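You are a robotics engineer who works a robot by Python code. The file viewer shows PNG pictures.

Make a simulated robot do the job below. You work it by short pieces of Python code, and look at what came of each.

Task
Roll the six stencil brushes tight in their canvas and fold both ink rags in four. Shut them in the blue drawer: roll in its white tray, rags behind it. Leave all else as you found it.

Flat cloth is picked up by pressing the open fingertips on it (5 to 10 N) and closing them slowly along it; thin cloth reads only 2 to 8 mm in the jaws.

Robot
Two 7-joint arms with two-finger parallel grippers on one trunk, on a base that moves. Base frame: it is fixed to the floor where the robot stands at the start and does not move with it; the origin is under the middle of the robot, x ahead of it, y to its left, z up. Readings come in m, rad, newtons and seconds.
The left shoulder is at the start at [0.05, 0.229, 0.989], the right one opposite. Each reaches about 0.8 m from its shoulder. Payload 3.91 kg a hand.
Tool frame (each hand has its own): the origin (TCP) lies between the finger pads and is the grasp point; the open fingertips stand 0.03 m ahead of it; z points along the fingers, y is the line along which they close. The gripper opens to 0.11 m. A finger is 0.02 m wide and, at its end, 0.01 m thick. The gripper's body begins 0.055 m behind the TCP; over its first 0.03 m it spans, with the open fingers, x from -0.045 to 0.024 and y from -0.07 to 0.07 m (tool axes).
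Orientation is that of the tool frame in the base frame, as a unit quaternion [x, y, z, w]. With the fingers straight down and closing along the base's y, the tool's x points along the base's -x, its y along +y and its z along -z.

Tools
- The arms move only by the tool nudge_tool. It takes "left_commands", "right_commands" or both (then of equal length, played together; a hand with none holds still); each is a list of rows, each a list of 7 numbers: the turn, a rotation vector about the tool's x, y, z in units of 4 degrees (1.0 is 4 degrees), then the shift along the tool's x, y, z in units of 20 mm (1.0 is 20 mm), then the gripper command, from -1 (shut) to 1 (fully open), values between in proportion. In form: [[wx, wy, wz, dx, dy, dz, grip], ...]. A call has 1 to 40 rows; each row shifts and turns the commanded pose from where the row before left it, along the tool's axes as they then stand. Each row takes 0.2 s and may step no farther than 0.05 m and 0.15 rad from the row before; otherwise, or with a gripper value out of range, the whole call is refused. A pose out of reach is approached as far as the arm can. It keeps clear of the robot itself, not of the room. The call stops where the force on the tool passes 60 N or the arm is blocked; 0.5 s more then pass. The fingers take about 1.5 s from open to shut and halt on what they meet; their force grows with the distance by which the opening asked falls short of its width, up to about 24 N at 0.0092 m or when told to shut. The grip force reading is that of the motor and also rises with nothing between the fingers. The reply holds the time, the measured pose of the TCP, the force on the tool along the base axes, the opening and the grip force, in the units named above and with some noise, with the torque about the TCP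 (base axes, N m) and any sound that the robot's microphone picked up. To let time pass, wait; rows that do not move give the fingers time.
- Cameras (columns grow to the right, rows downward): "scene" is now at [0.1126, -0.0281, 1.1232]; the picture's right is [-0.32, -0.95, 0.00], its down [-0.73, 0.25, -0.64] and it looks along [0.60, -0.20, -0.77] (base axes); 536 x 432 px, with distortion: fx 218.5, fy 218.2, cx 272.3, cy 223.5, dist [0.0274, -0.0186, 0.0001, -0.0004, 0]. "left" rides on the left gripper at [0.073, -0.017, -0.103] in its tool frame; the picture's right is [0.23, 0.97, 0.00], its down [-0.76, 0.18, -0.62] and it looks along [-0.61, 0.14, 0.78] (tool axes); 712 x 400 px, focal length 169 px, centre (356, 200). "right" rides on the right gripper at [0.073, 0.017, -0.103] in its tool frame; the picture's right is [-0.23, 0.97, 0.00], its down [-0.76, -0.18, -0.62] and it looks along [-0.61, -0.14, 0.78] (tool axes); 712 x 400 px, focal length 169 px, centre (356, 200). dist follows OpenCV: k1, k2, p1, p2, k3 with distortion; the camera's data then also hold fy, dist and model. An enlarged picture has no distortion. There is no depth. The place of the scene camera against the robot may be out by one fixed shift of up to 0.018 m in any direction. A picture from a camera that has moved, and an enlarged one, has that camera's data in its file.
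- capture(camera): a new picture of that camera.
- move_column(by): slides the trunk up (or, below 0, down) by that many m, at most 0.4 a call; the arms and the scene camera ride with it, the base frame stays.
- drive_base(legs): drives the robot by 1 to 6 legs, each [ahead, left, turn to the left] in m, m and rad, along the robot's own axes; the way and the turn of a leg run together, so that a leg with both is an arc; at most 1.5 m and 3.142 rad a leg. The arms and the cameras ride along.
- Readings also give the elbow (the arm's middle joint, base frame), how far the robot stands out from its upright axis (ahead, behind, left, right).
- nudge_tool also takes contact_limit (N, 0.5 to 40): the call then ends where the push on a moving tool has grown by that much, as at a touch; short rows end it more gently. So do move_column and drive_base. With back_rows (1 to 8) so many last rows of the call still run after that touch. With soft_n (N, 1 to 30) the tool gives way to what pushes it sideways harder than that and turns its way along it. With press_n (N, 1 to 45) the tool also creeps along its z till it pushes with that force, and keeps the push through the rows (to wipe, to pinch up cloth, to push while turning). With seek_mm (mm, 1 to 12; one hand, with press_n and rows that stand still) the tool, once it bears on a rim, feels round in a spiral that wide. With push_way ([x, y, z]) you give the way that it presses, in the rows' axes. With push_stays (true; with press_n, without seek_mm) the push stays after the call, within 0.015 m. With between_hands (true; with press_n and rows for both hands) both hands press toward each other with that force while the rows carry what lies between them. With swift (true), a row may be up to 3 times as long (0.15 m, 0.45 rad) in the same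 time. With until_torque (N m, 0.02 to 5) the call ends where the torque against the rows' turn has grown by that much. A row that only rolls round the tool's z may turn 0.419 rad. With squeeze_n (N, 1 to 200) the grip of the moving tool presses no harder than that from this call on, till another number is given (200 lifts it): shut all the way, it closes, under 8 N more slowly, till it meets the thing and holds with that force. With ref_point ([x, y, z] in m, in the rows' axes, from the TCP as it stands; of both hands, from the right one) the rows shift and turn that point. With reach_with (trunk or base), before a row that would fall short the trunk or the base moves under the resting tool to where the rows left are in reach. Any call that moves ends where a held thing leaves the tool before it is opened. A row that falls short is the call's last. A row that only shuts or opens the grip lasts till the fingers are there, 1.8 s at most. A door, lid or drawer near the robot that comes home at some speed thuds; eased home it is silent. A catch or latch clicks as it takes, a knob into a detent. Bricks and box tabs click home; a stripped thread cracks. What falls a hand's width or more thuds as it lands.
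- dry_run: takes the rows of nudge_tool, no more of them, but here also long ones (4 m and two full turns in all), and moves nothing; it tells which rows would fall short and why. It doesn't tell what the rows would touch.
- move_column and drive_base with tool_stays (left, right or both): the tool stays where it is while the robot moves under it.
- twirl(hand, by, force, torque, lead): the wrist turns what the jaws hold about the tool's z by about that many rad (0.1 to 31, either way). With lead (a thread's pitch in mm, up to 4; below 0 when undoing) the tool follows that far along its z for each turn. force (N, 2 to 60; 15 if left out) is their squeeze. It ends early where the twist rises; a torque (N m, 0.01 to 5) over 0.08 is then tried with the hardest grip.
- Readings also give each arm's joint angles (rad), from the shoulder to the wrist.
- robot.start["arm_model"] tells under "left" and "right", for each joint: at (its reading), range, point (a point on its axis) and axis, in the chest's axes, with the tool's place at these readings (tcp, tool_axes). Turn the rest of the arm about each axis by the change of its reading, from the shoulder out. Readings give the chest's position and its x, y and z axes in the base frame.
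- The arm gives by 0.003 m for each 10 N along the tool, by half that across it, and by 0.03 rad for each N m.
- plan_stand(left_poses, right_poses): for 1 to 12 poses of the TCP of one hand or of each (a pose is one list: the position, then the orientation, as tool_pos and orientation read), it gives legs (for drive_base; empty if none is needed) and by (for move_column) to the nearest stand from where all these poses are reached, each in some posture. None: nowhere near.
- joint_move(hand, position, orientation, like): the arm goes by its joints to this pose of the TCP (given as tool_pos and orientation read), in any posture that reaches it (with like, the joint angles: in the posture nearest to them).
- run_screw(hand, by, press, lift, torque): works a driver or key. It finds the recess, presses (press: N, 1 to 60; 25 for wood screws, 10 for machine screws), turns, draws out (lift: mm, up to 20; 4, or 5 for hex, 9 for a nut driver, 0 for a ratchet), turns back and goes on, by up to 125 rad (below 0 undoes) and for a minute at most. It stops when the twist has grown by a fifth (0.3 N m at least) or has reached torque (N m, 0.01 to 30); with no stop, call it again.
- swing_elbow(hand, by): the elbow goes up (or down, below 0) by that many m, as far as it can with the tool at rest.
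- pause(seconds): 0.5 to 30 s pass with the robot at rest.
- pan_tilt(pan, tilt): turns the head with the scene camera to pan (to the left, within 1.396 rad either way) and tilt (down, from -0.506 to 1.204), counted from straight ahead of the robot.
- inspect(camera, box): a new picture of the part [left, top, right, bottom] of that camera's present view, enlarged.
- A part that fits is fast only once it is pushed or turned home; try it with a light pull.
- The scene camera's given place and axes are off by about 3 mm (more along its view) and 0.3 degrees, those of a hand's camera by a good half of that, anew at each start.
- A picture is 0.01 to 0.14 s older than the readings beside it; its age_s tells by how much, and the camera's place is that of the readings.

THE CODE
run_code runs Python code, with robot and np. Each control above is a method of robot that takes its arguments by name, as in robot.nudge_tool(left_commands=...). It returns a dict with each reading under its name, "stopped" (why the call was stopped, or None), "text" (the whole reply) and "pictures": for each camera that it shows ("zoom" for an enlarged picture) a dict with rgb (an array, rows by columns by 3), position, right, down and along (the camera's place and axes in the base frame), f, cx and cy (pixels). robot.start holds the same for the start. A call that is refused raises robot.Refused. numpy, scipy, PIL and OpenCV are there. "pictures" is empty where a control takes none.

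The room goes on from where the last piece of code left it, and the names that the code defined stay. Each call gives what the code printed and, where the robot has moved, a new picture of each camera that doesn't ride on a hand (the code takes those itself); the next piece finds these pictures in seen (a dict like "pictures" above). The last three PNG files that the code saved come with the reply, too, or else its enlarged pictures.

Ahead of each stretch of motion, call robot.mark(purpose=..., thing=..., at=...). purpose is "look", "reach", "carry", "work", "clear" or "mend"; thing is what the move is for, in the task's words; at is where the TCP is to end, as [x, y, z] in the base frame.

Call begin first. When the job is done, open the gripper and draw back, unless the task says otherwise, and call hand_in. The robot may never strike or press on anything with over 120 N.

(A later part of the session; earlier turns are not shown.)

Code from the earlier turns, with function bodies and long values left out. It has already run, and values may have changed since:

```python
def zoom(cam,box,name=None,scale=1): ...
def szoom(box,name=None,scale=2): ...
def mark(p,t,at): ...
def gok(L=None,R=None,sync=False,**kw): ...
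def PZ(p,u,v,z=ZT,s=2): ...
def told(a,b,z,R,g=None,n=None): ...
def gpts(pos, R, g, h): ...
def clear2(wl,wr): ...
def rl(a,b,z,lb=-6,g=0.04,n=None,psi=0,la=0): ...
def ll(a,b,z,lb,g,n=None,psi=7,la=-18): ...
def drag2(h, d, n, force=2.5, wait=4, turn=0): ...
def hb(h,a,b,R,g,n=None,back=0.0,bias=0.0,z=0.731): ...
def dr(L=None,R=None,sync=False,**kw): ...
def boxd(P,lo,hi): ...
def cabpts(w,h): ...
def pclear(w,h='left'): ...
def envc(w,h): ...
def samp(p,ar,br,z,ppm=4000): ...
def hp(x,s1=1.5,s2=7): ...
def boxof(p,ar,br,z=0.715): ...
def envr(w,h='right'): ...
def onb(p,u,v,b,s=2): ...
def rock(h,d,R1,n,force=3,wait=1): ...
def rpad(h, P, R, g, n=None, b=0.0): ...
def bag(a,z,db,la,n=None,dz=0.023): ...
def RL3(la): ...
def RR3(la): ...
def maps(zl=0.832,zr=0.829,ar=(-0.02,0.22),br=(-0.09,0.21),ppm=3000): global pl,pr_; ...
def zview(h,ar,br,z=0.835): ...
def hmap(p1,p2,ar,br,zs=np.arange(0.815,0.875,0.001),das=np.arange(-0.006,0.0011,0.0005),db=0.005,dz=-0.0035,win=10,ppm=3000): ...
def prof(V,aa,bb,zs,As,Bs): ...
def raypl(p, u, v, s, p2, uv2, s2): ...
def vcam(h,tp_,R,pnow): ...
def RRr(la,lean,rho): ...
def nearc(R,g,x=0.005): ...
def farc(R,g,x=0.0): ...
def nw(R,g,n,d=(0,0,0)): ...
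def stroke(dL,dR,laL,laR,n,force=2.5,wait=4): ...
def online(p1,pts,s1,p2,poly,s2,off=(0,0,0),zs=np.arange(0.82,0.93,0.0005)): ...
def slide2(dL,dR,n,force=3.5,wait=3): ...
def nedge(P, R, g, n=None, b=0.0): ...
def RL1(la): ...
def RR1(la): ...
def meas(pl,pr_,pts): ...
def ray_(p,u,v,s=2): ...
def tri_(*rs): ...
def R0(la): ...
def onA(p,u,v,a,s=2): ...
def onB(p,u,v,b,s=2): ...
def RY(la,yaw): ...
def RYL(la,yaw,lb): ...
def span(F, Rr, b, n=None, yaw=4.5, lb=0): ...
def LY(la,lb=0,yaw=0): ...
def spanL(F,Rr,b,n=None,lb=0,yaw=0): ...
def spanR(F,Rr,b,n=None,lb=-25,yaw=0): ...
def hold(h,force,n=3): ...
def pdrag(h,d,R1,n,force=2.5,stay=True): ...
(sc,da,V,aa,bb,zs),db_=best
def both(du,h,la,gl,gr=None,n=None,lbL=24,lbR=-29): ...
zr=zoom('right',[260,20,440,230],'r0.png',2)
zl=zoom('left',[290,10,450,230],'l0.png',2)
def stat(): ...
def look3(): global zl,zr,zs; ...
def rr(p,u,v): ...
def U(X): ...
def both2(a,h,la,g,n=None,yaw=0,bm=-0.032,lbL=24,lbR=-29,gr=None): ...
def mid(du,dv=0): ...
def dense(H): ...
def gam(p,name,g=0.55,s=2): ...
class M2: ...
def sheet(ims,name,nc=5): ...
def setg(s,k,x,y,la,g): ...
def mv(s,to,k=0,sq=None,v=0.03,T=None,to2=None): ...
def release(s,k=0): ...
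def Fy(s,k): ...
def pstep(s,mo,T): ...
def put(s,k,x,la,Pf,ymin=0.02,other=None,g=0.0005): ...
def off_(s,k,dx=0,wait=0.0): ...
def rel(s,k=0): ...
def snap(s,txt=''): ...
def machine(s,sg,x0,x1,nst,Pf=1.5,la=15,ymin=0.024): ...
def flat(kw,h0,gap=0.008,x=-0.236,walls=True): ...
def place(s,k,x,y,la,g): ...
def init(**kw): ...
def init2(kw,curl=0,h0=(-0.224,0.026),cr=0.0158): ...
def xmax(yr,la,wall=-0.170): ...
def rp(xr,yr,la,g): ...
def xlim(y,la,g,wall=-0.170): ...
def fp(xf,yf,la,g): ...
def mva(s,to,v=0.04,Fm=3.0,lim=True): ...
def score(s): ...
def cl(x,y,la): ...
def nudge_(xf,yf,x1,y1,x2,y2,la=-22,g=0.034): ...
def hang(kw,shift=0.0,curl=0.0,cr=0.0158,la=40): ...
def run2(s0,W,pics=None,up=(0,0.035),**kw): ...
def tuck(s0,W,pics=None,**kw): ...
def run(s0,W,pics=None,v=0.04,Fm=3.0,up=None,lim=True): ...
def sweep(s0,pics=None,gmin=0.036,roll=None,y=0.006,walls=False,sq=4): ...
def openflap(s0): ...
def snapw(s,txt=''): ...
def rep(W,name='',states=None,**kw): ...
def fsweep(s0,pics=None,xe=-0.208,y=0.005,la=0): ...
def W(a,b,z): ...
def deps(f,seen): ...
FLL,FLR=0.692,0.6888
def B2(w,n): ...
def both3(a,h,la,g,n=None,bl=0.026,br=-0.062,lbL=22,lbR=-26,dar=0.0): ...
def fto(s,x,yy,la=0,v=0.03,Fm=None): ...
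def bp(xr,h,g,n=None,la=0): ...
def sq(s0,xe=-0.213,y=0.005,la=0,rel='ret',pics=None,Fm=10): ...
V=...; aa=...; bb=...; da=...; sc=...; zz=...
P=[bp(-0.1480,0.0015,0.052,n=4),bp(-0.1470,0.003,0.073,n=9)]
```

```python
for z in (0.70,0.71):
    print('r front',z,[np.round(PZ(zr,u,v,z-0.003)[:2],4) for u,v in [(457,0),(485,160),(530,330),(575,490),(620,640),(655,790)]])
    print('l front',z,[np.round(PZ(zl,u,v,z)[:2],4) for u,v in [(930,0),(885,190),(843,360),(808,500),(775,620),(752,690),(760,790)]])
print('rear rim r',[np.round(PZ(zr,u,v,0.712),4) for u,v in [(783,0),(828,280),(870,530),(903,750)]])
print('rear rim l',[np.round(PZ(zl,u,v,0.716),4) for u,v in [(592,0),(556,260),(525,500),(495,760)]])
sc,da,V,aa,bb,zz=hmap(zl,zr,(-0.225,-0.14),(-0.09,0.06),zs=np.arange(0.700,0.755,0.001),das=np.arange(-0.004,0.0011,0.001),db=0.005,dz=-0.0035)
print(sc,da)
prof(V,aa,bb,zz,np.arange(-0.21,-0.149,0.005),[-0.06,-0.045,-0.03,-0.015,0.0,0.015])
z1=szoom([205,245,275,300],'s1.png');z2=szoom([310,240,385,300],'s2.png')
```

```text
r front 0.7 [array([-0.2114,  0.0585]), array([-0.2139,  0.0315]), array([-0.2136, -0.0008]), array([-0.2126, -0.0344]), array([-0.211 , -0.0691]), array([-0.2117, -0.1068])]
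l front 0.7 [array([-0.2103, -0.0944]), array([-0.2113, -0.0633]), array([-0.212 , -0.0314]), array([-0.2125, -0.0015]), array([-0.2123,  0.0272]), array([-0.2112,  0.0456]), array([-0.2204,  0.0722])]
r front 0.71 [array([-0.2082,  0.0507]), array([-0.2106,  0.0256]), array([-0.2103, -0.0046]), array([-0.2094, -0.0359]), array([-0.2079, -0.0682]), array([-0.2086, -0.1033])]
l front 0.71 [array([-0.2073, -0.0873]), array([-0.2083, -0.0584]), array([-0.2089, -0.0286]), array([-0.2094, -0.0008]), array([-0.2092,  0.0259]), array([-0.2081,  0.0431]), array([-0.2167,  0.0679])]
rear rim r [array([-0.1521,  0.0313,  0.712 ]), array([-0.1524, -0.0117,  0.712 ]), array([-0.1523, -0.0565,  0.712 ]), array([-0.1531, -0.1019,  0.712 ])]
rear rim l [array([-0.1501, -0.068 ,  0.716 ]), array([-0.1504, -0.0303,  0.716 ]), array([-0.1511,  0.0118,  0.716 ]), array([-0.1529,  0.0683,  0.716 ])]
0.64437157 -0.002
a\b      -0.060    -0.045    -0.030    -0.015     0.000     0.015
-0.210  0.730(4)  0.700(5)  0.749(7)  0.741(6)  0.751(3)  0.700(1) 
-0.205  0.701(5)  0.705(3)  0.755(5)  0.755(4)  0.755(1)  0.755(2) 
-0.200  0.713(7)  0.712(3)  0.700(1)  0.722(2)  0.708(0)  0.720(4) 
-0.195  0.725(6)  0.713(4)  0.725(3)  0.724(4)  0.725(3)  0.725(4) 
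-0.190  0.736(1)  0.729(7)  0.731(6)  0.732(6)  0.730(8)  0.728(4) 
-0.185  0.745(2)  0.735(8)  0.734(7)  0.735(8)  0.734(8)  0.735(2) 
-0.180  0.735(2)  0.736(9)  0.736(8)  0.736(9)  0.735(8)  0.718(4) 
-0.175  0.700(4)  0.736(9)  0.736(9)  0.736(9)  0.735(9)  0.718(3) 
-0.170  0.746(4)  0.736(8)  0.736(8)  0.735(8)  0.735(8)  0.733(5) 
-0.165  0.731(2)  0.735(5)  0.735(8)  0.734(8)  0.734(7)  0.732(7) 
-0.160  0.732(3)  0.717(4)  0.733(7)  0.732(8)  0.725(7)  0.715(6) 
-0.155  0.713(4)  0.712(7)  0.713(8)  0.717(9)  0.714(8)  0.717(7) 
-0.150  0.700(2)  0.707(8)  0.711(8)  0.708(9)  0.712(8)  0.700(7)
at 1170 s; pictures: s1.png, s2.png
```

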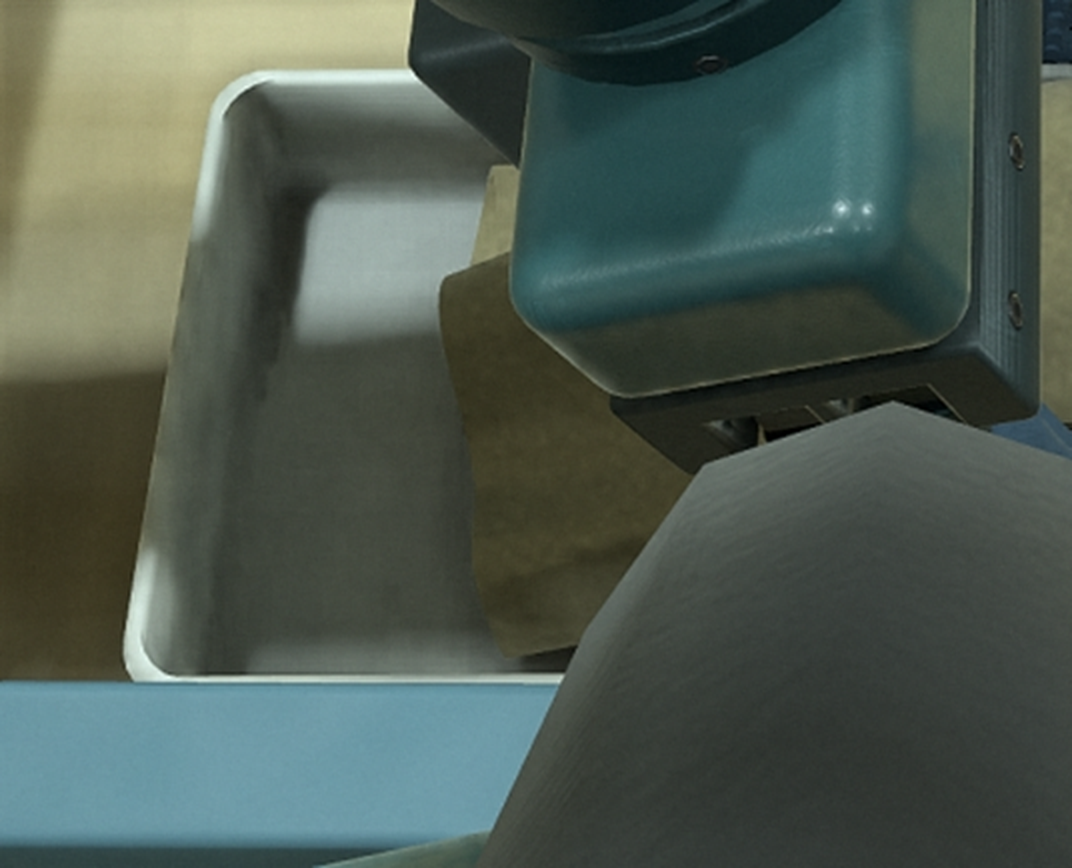

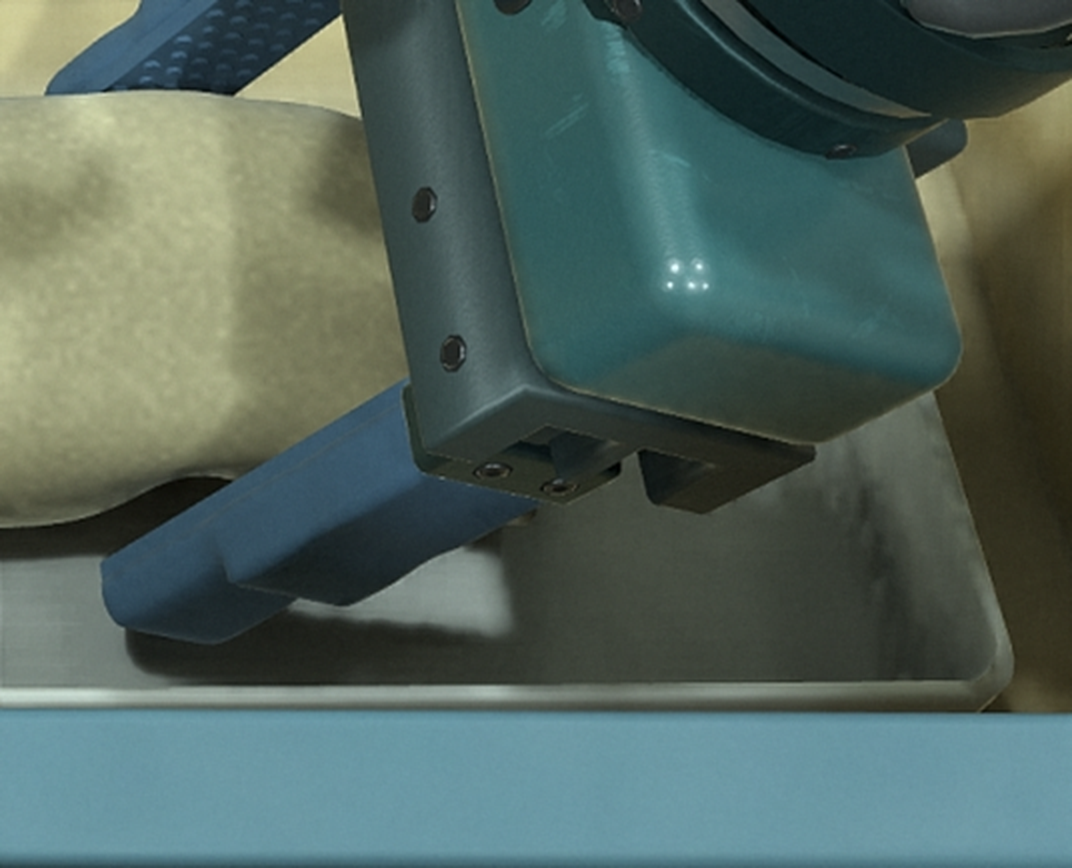

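```python
w1=told(-0.1870,0.045,FLL+0.004,LY(0,20,0),0.078)
w2=told(-0.1875,0.078,FLL+0.003,LY(0,15,0),0.078)
print(np.round(envr(w2,'left'),4),np.round(envr(w1,'left'),4),clear2(w2,bp(-0.1470,0.003,0.073)[1]))
mark('reach','loose left end of the canvas roll',w2[0])
r=gok([w1,w2],None,v=0.012,sm=1.0,contact_limit=4)
zl=zoom('left',[290,60,450,240],'l0.png',2)
zs=szoom([205,228,380,305],'s0.png')
```

```text
[0.018 0.005 0.229 0.057 0.279 0.117] [0.018 0.005 0.211 0.078 0.26  0.117] (0.042, 0.042, 0.121)
rows 6 t=1172.2 stop None
  l tip [-0.1884  0.078   0.6949] err [-1.   0.  -0.1] 0.2deg F [ 0.3 -0.4  0.1] gap 0.0766 gf 0.1 q [ 1.06  0.61 -1.41  2.14 -1.97  1.4  -0.1 ]
   ["left joints allow a turn about the tool's z of: [2.967, -3.491]"]
at 1172 s; pictures: scene, l0.png, s0.png
```

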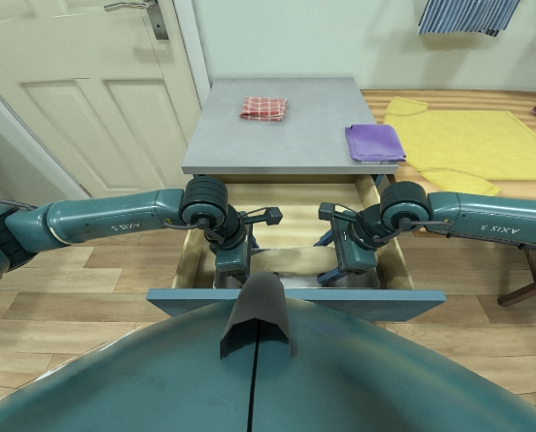

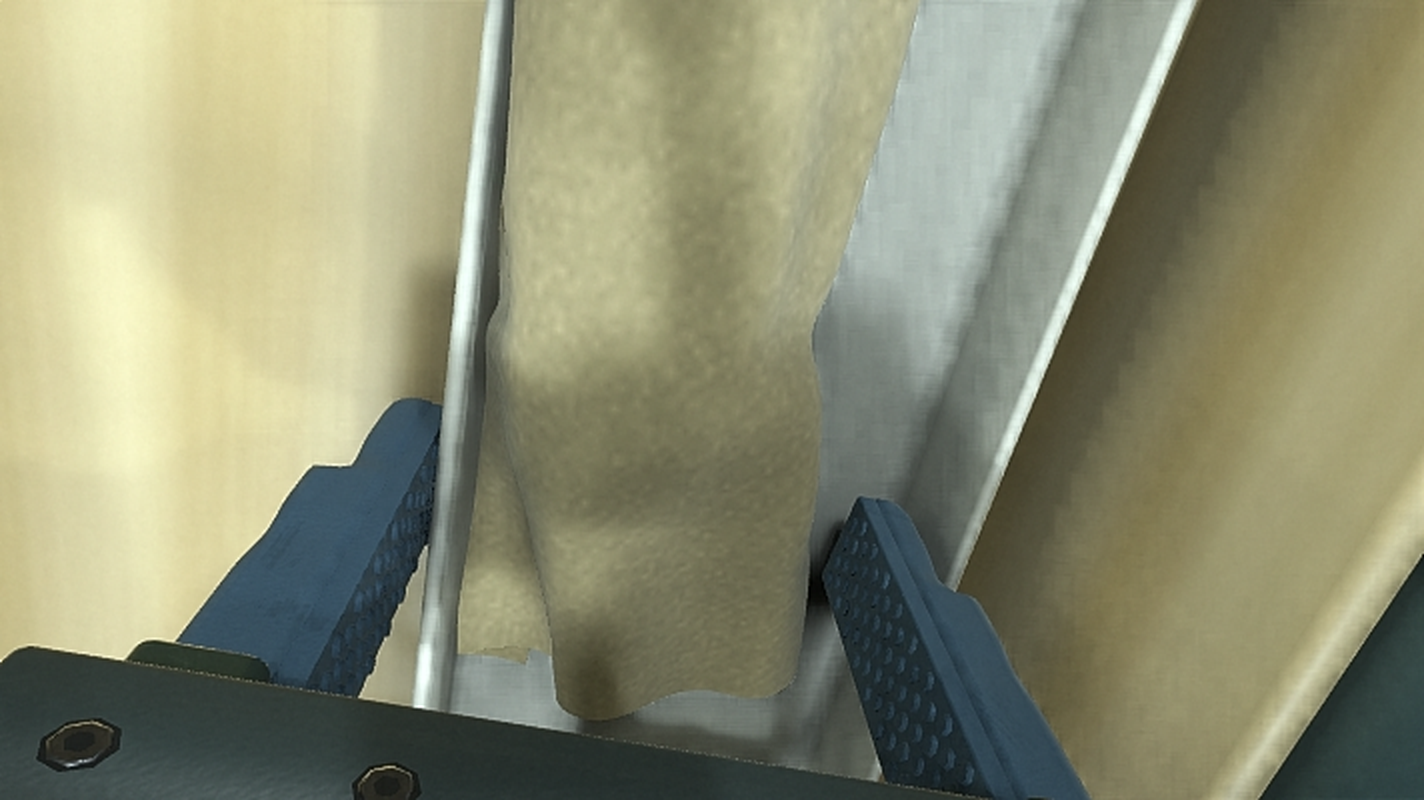

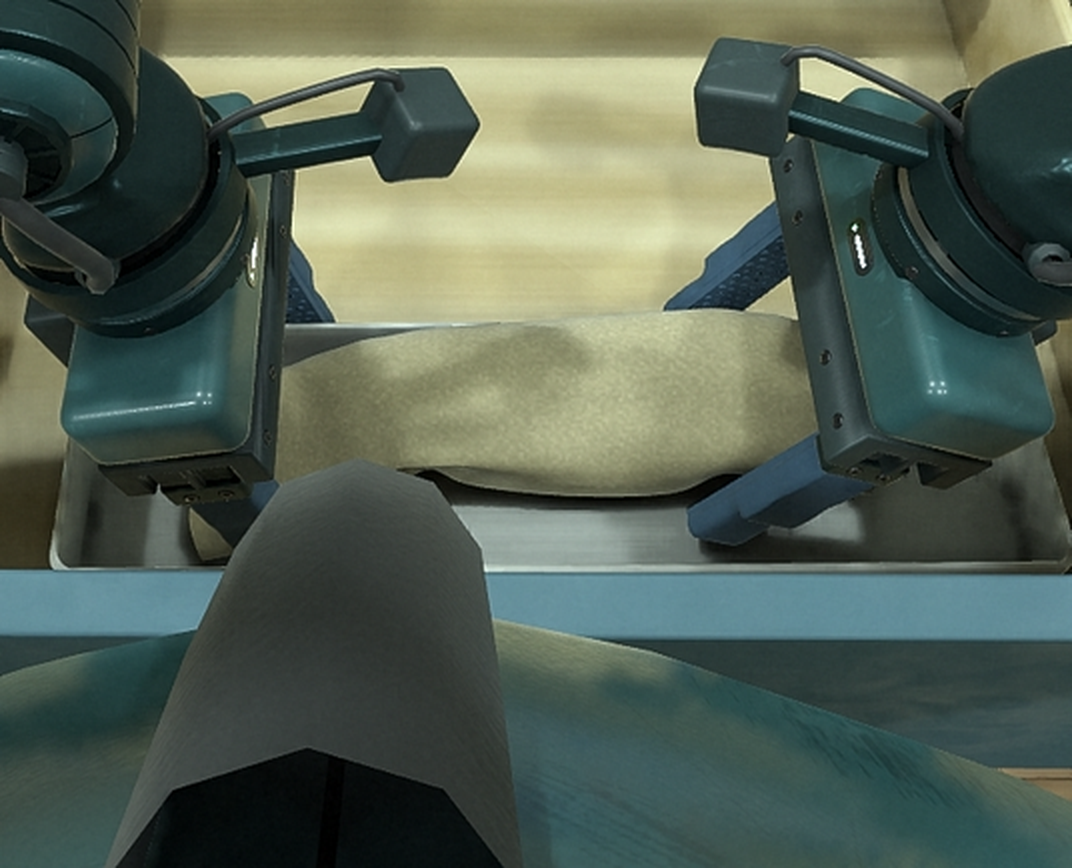

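```python
w1=told(-0.1860,0.080,FLL+0.001,LY(0,15,0),0.072,2)
w2=told(-0.1720,0.083,FLL+0.001,LY(0,15,0),0.044,9)
mark('work','loose left end of the canvas roll',w2[0])
r=gok([w1,w2],None,v=0.012,sm=0.8)
zl=zoom('left',[290,60,450,240],'l0.png',2)
zs=szoom([205,228,380,305],'s0.png')
```

```text
rows 12 t=1174.8 stop None
  l tip [-0.1721  0.0828  0.6927] err [-0.1 -0.3 -0.3] 0.2deg F [-0.2 -0.7  0. ] gap 0.0447 gf 0.6 q [ 1.07  0.62 -1.4   2.09 -1.94  1.39 -0.16]
   ["left joints allow a turn about the tool's z of: [2.967, -3.491]"]
at 1175 s; pictures: scene, l0.png, s0.png
```

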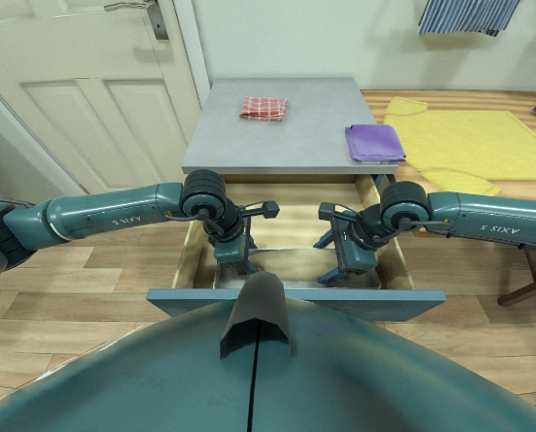

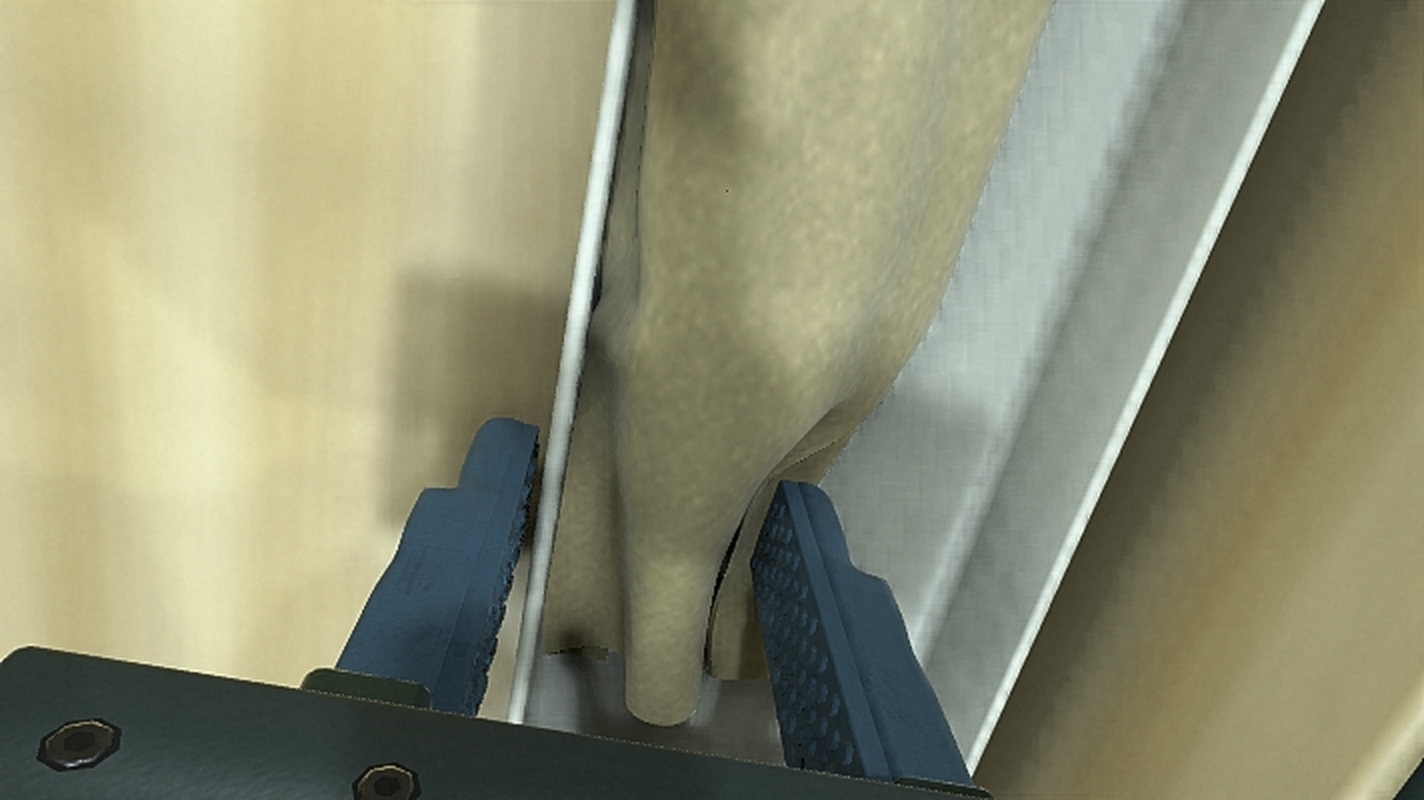

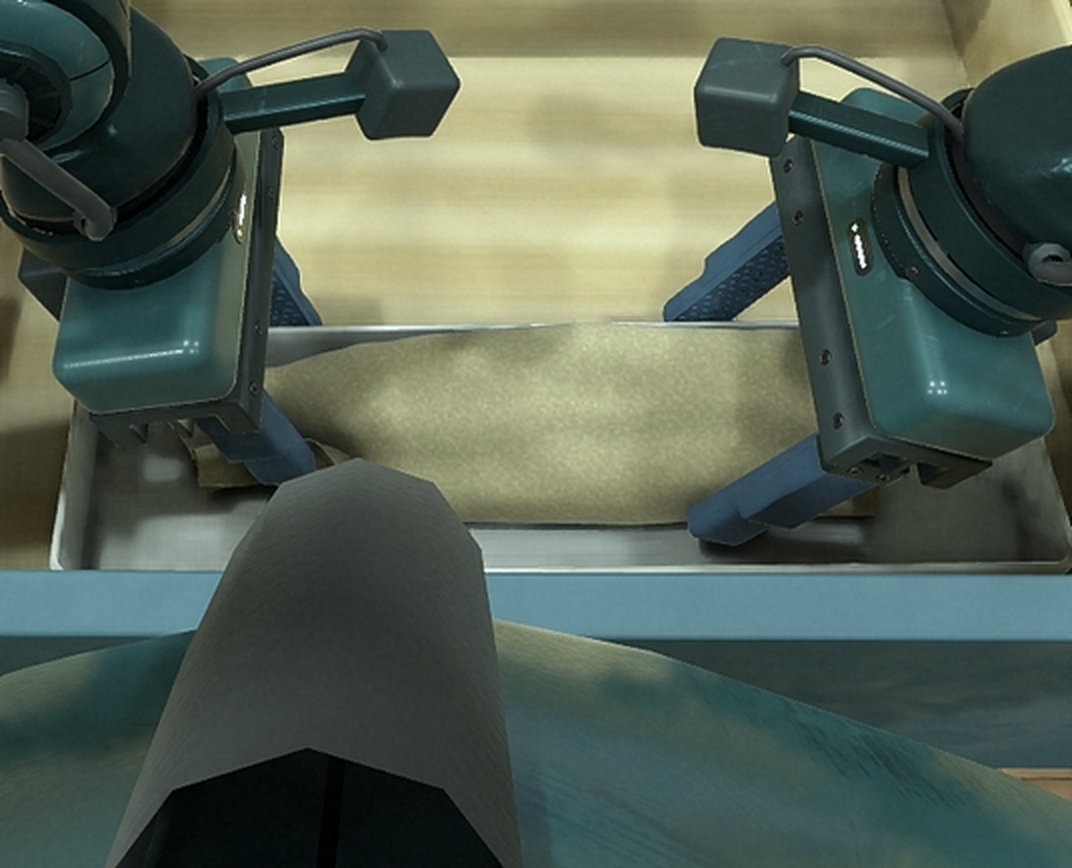

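```python
zr=zoom('right',[260,20,440,230],'r0.png',2)
for z in (0.70,):
    print('l front',z,[np.round(PZ(zl,u,v,z)[:2],4) for u,v in [(1052,0),(990,180),(925,335),(860,425),(820,480),(760,678)]])
print('scene front',[np.round(PZ(zs,u,v,0.70)[:2],4) for u,v in [(200,487),(470,522),(600,524),(685,523),(875,516)]])
zl2=zoom('left',[290,10,450,230],'l1.png',2)
```

```text
l front 0.7 [array([-0.2154, -0.0072]), array([-0.2154,  0.0173]), array([-0.2133,  0.0424]), array([-0.2069,  0.0598]), array([-0.2026,  0.0712]), array([-0.2029,  0.1146])]
scene front [array([-0.2095,  0.1107]), array([-0.222 ,  0.0172]), array([-0.2227, -0.0272]), array([-0.2222, -0.0563]), array([-0.2196, -0.1217])]
at 1175 s; pictures: r0.png, l1.png
```

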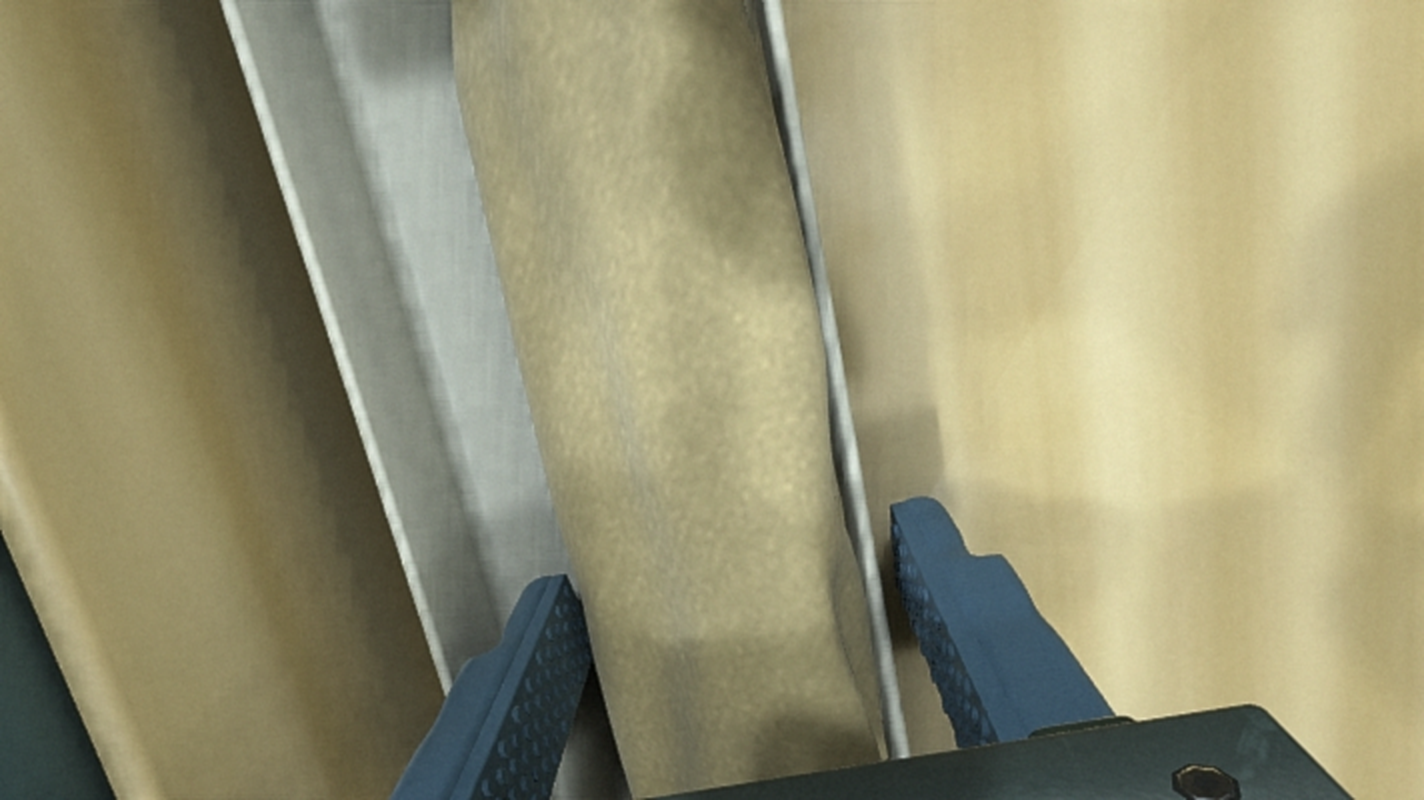

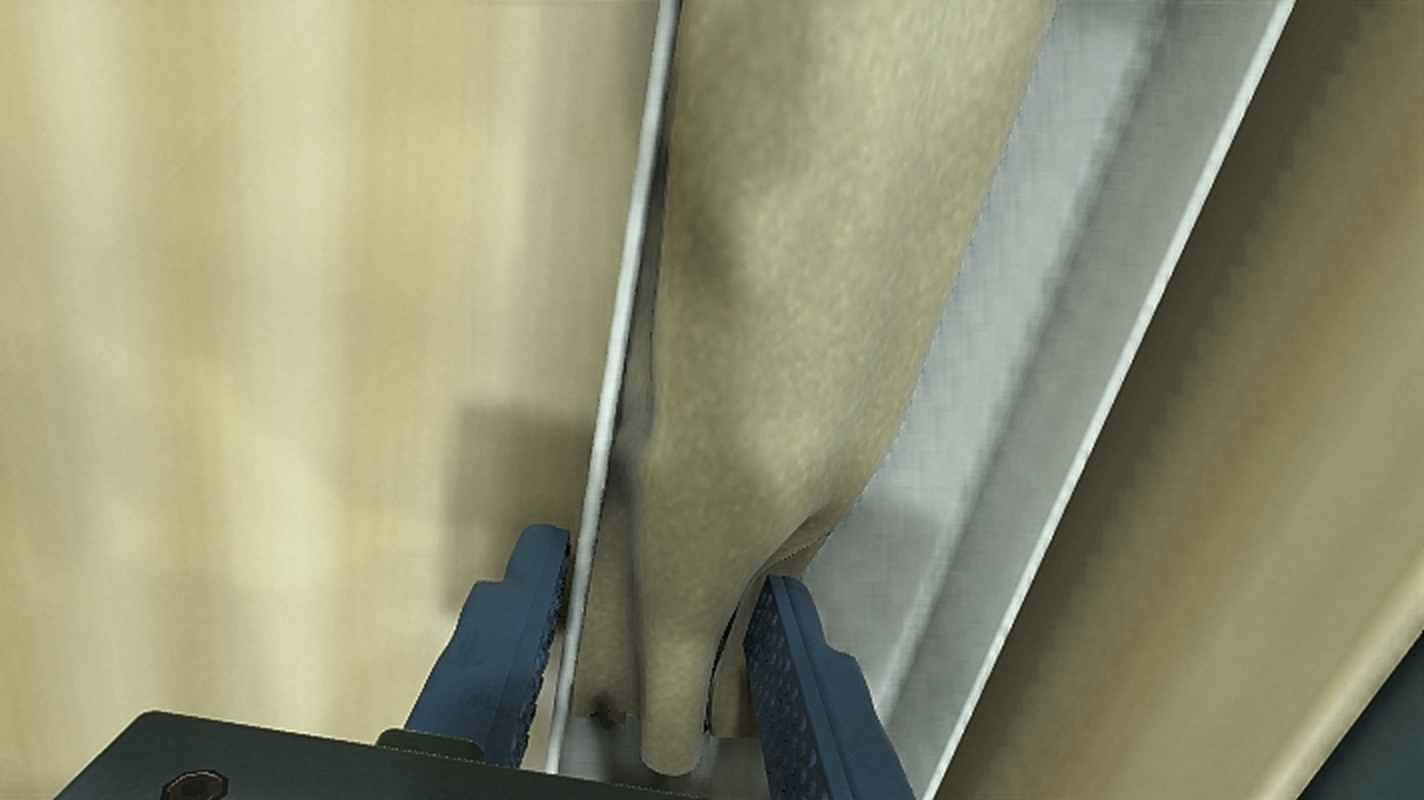

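```python
wl=told(-0.1720,0.083,FLL+0.001,LY(0,15,0),0.044)
RR_=lambda xr,b,h,g,n=None,lb=-26: told(xr-g/2,b,FLR+h,RYL(0,0,lb),g,n)
P=[RR_(-0.1480,-0.052,0.003,0.076,2),RR_(-0.1480,-0.030,0.002,0.076,3,-28),RR_(-0.1490,-0.028,0.0008,0.068,3,-28),RR_(-0.1505,-0.028,0.0008,0.045,9,-28)]
for w in P: print(clear2(wl,w),np.round(envr(w,'right'),3))
```

```text
(0.037, 0.037, 0.116) [0.019 0.006 0.056 0.233 0.104 0.116]
(0.021, 0.021, 0.095) [0.019 0.006 0.071 0.217 0.117 0.116]
(0.019, 0.019, 0.093) [0.022 0.009 0.072 0.214 0.118 0.113]
(0.019, 0.019, 0.093) [0.032 0.019 0.072 0.214 0.118 0.103]
at 1175 s; pictures: none, as the robot has not moved
```

```python
mark('work','canvas roll with the brushes',P[-1][0])
r=gok(None,P,v=0.012,sm=0.8)
look3()
```

```text
rows 18 t=1183.6 stop None
  r tip [-0.1733 -0.0273  0.6902] err [-0.   0.8  0.6] 0.6deg F [-3.5 -0.5  0.5] gap 0.0563 gf 6.8 q [ 1.19  0.86 -1.6   2.14 -1.8   0.98 -0.32]
   ["right joints allow a turn about the tool's z of: [3.316, -2.618]"]
at 1185 s; pictures: scene, r0.png, l0.png, s0.png
```

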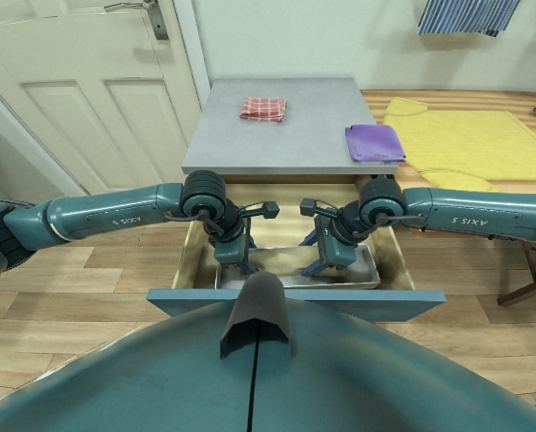

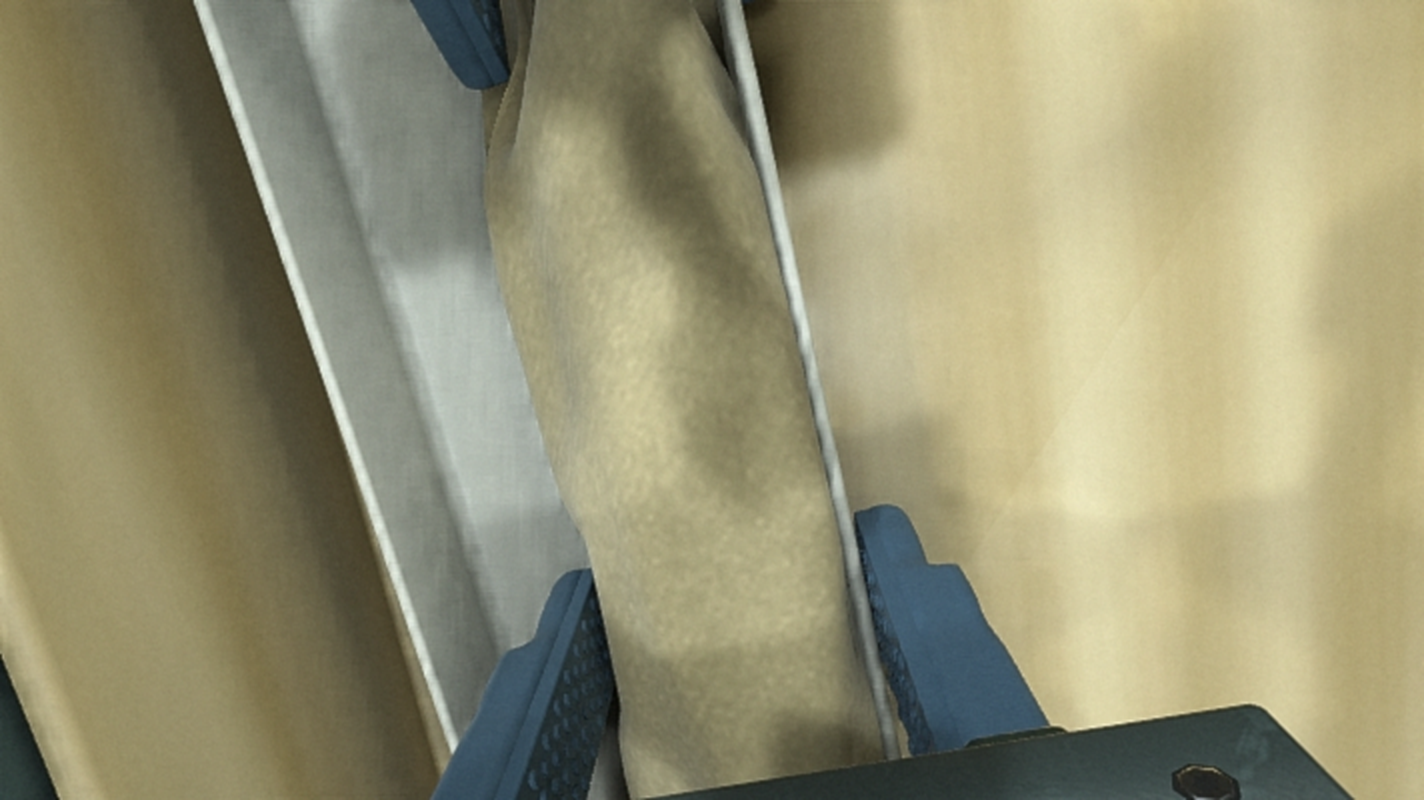

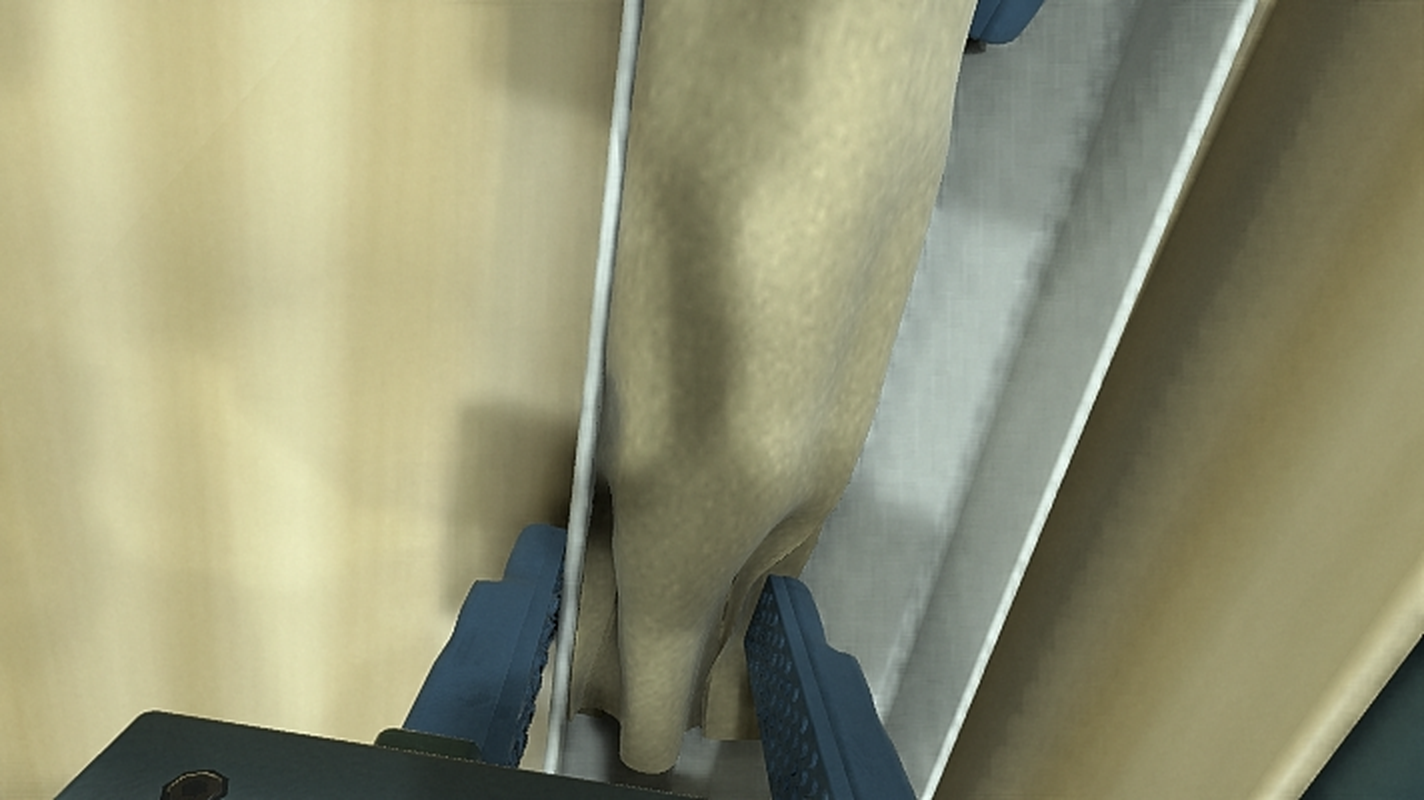

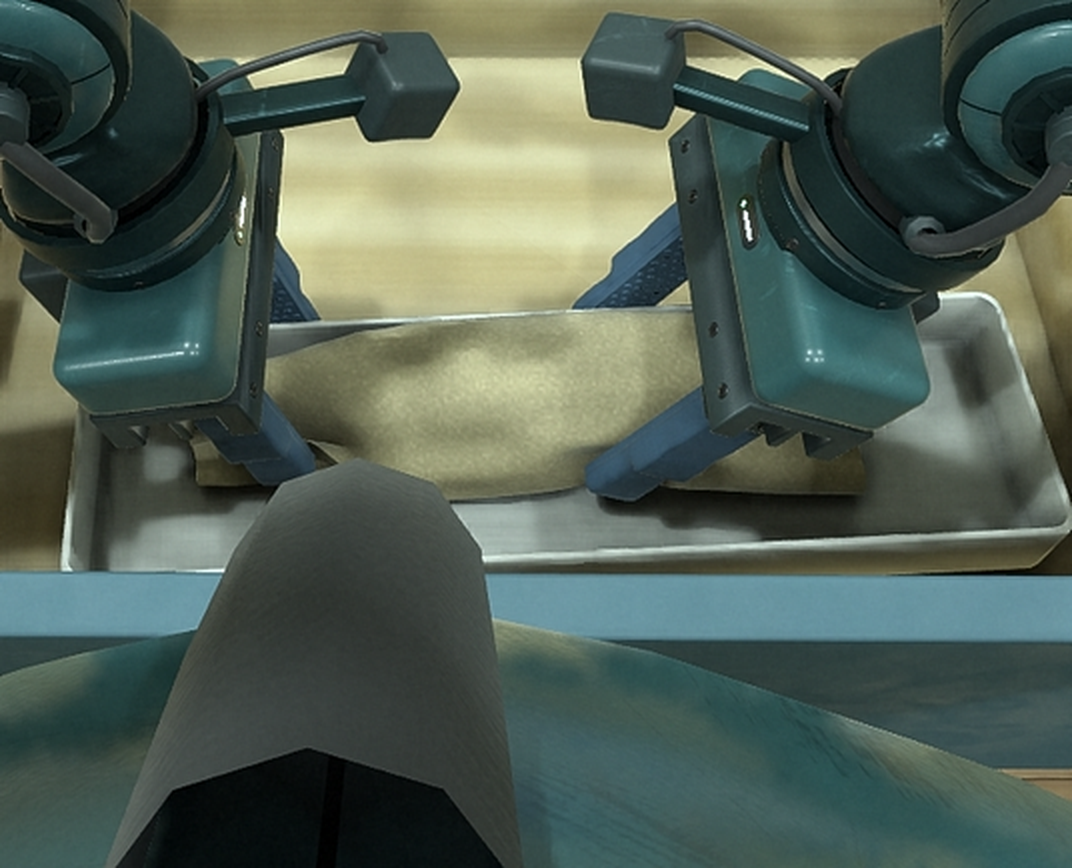

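```python
def RT(xr,b,h,g,la,n=None,lb=-28,gc=None):
    a,hh,_,_=rp(xr,h,la,g); return told(a,b,FLR+hh,RYL(la,0,lb),gc or g,n)
P=[RT(-0.1500,-0.028,0.0010,0.054,7,6,gc=0.046)]
print(clear2(wl,P[0]),np.round(envr(P[0],'right'),3))
r=gok(None,P,v=0.012,sm=0.8)
look3()
```

```text
(0.019, 0.019, 0.093) [0.036 0.023 0.073 0.214 0.117 0.093]
rows 7 t=1190.7 stop None
  r tip [-0.1758 -0.0283  0.6926] err [ 0.7 -0.2 -0.4] 0.6deg F [-0.7 -0.6  0.6] gap 0.0464 gf 1.2 q [ 1.2   0.84 -1.58  2.08 -1.65  1.02 -0.37]
   ["right joints allow a turn about the tool's z of: [3.316, -2.618]"]
at 1191 s; pictures: scene, r0.png, l0.png, s0.png
```

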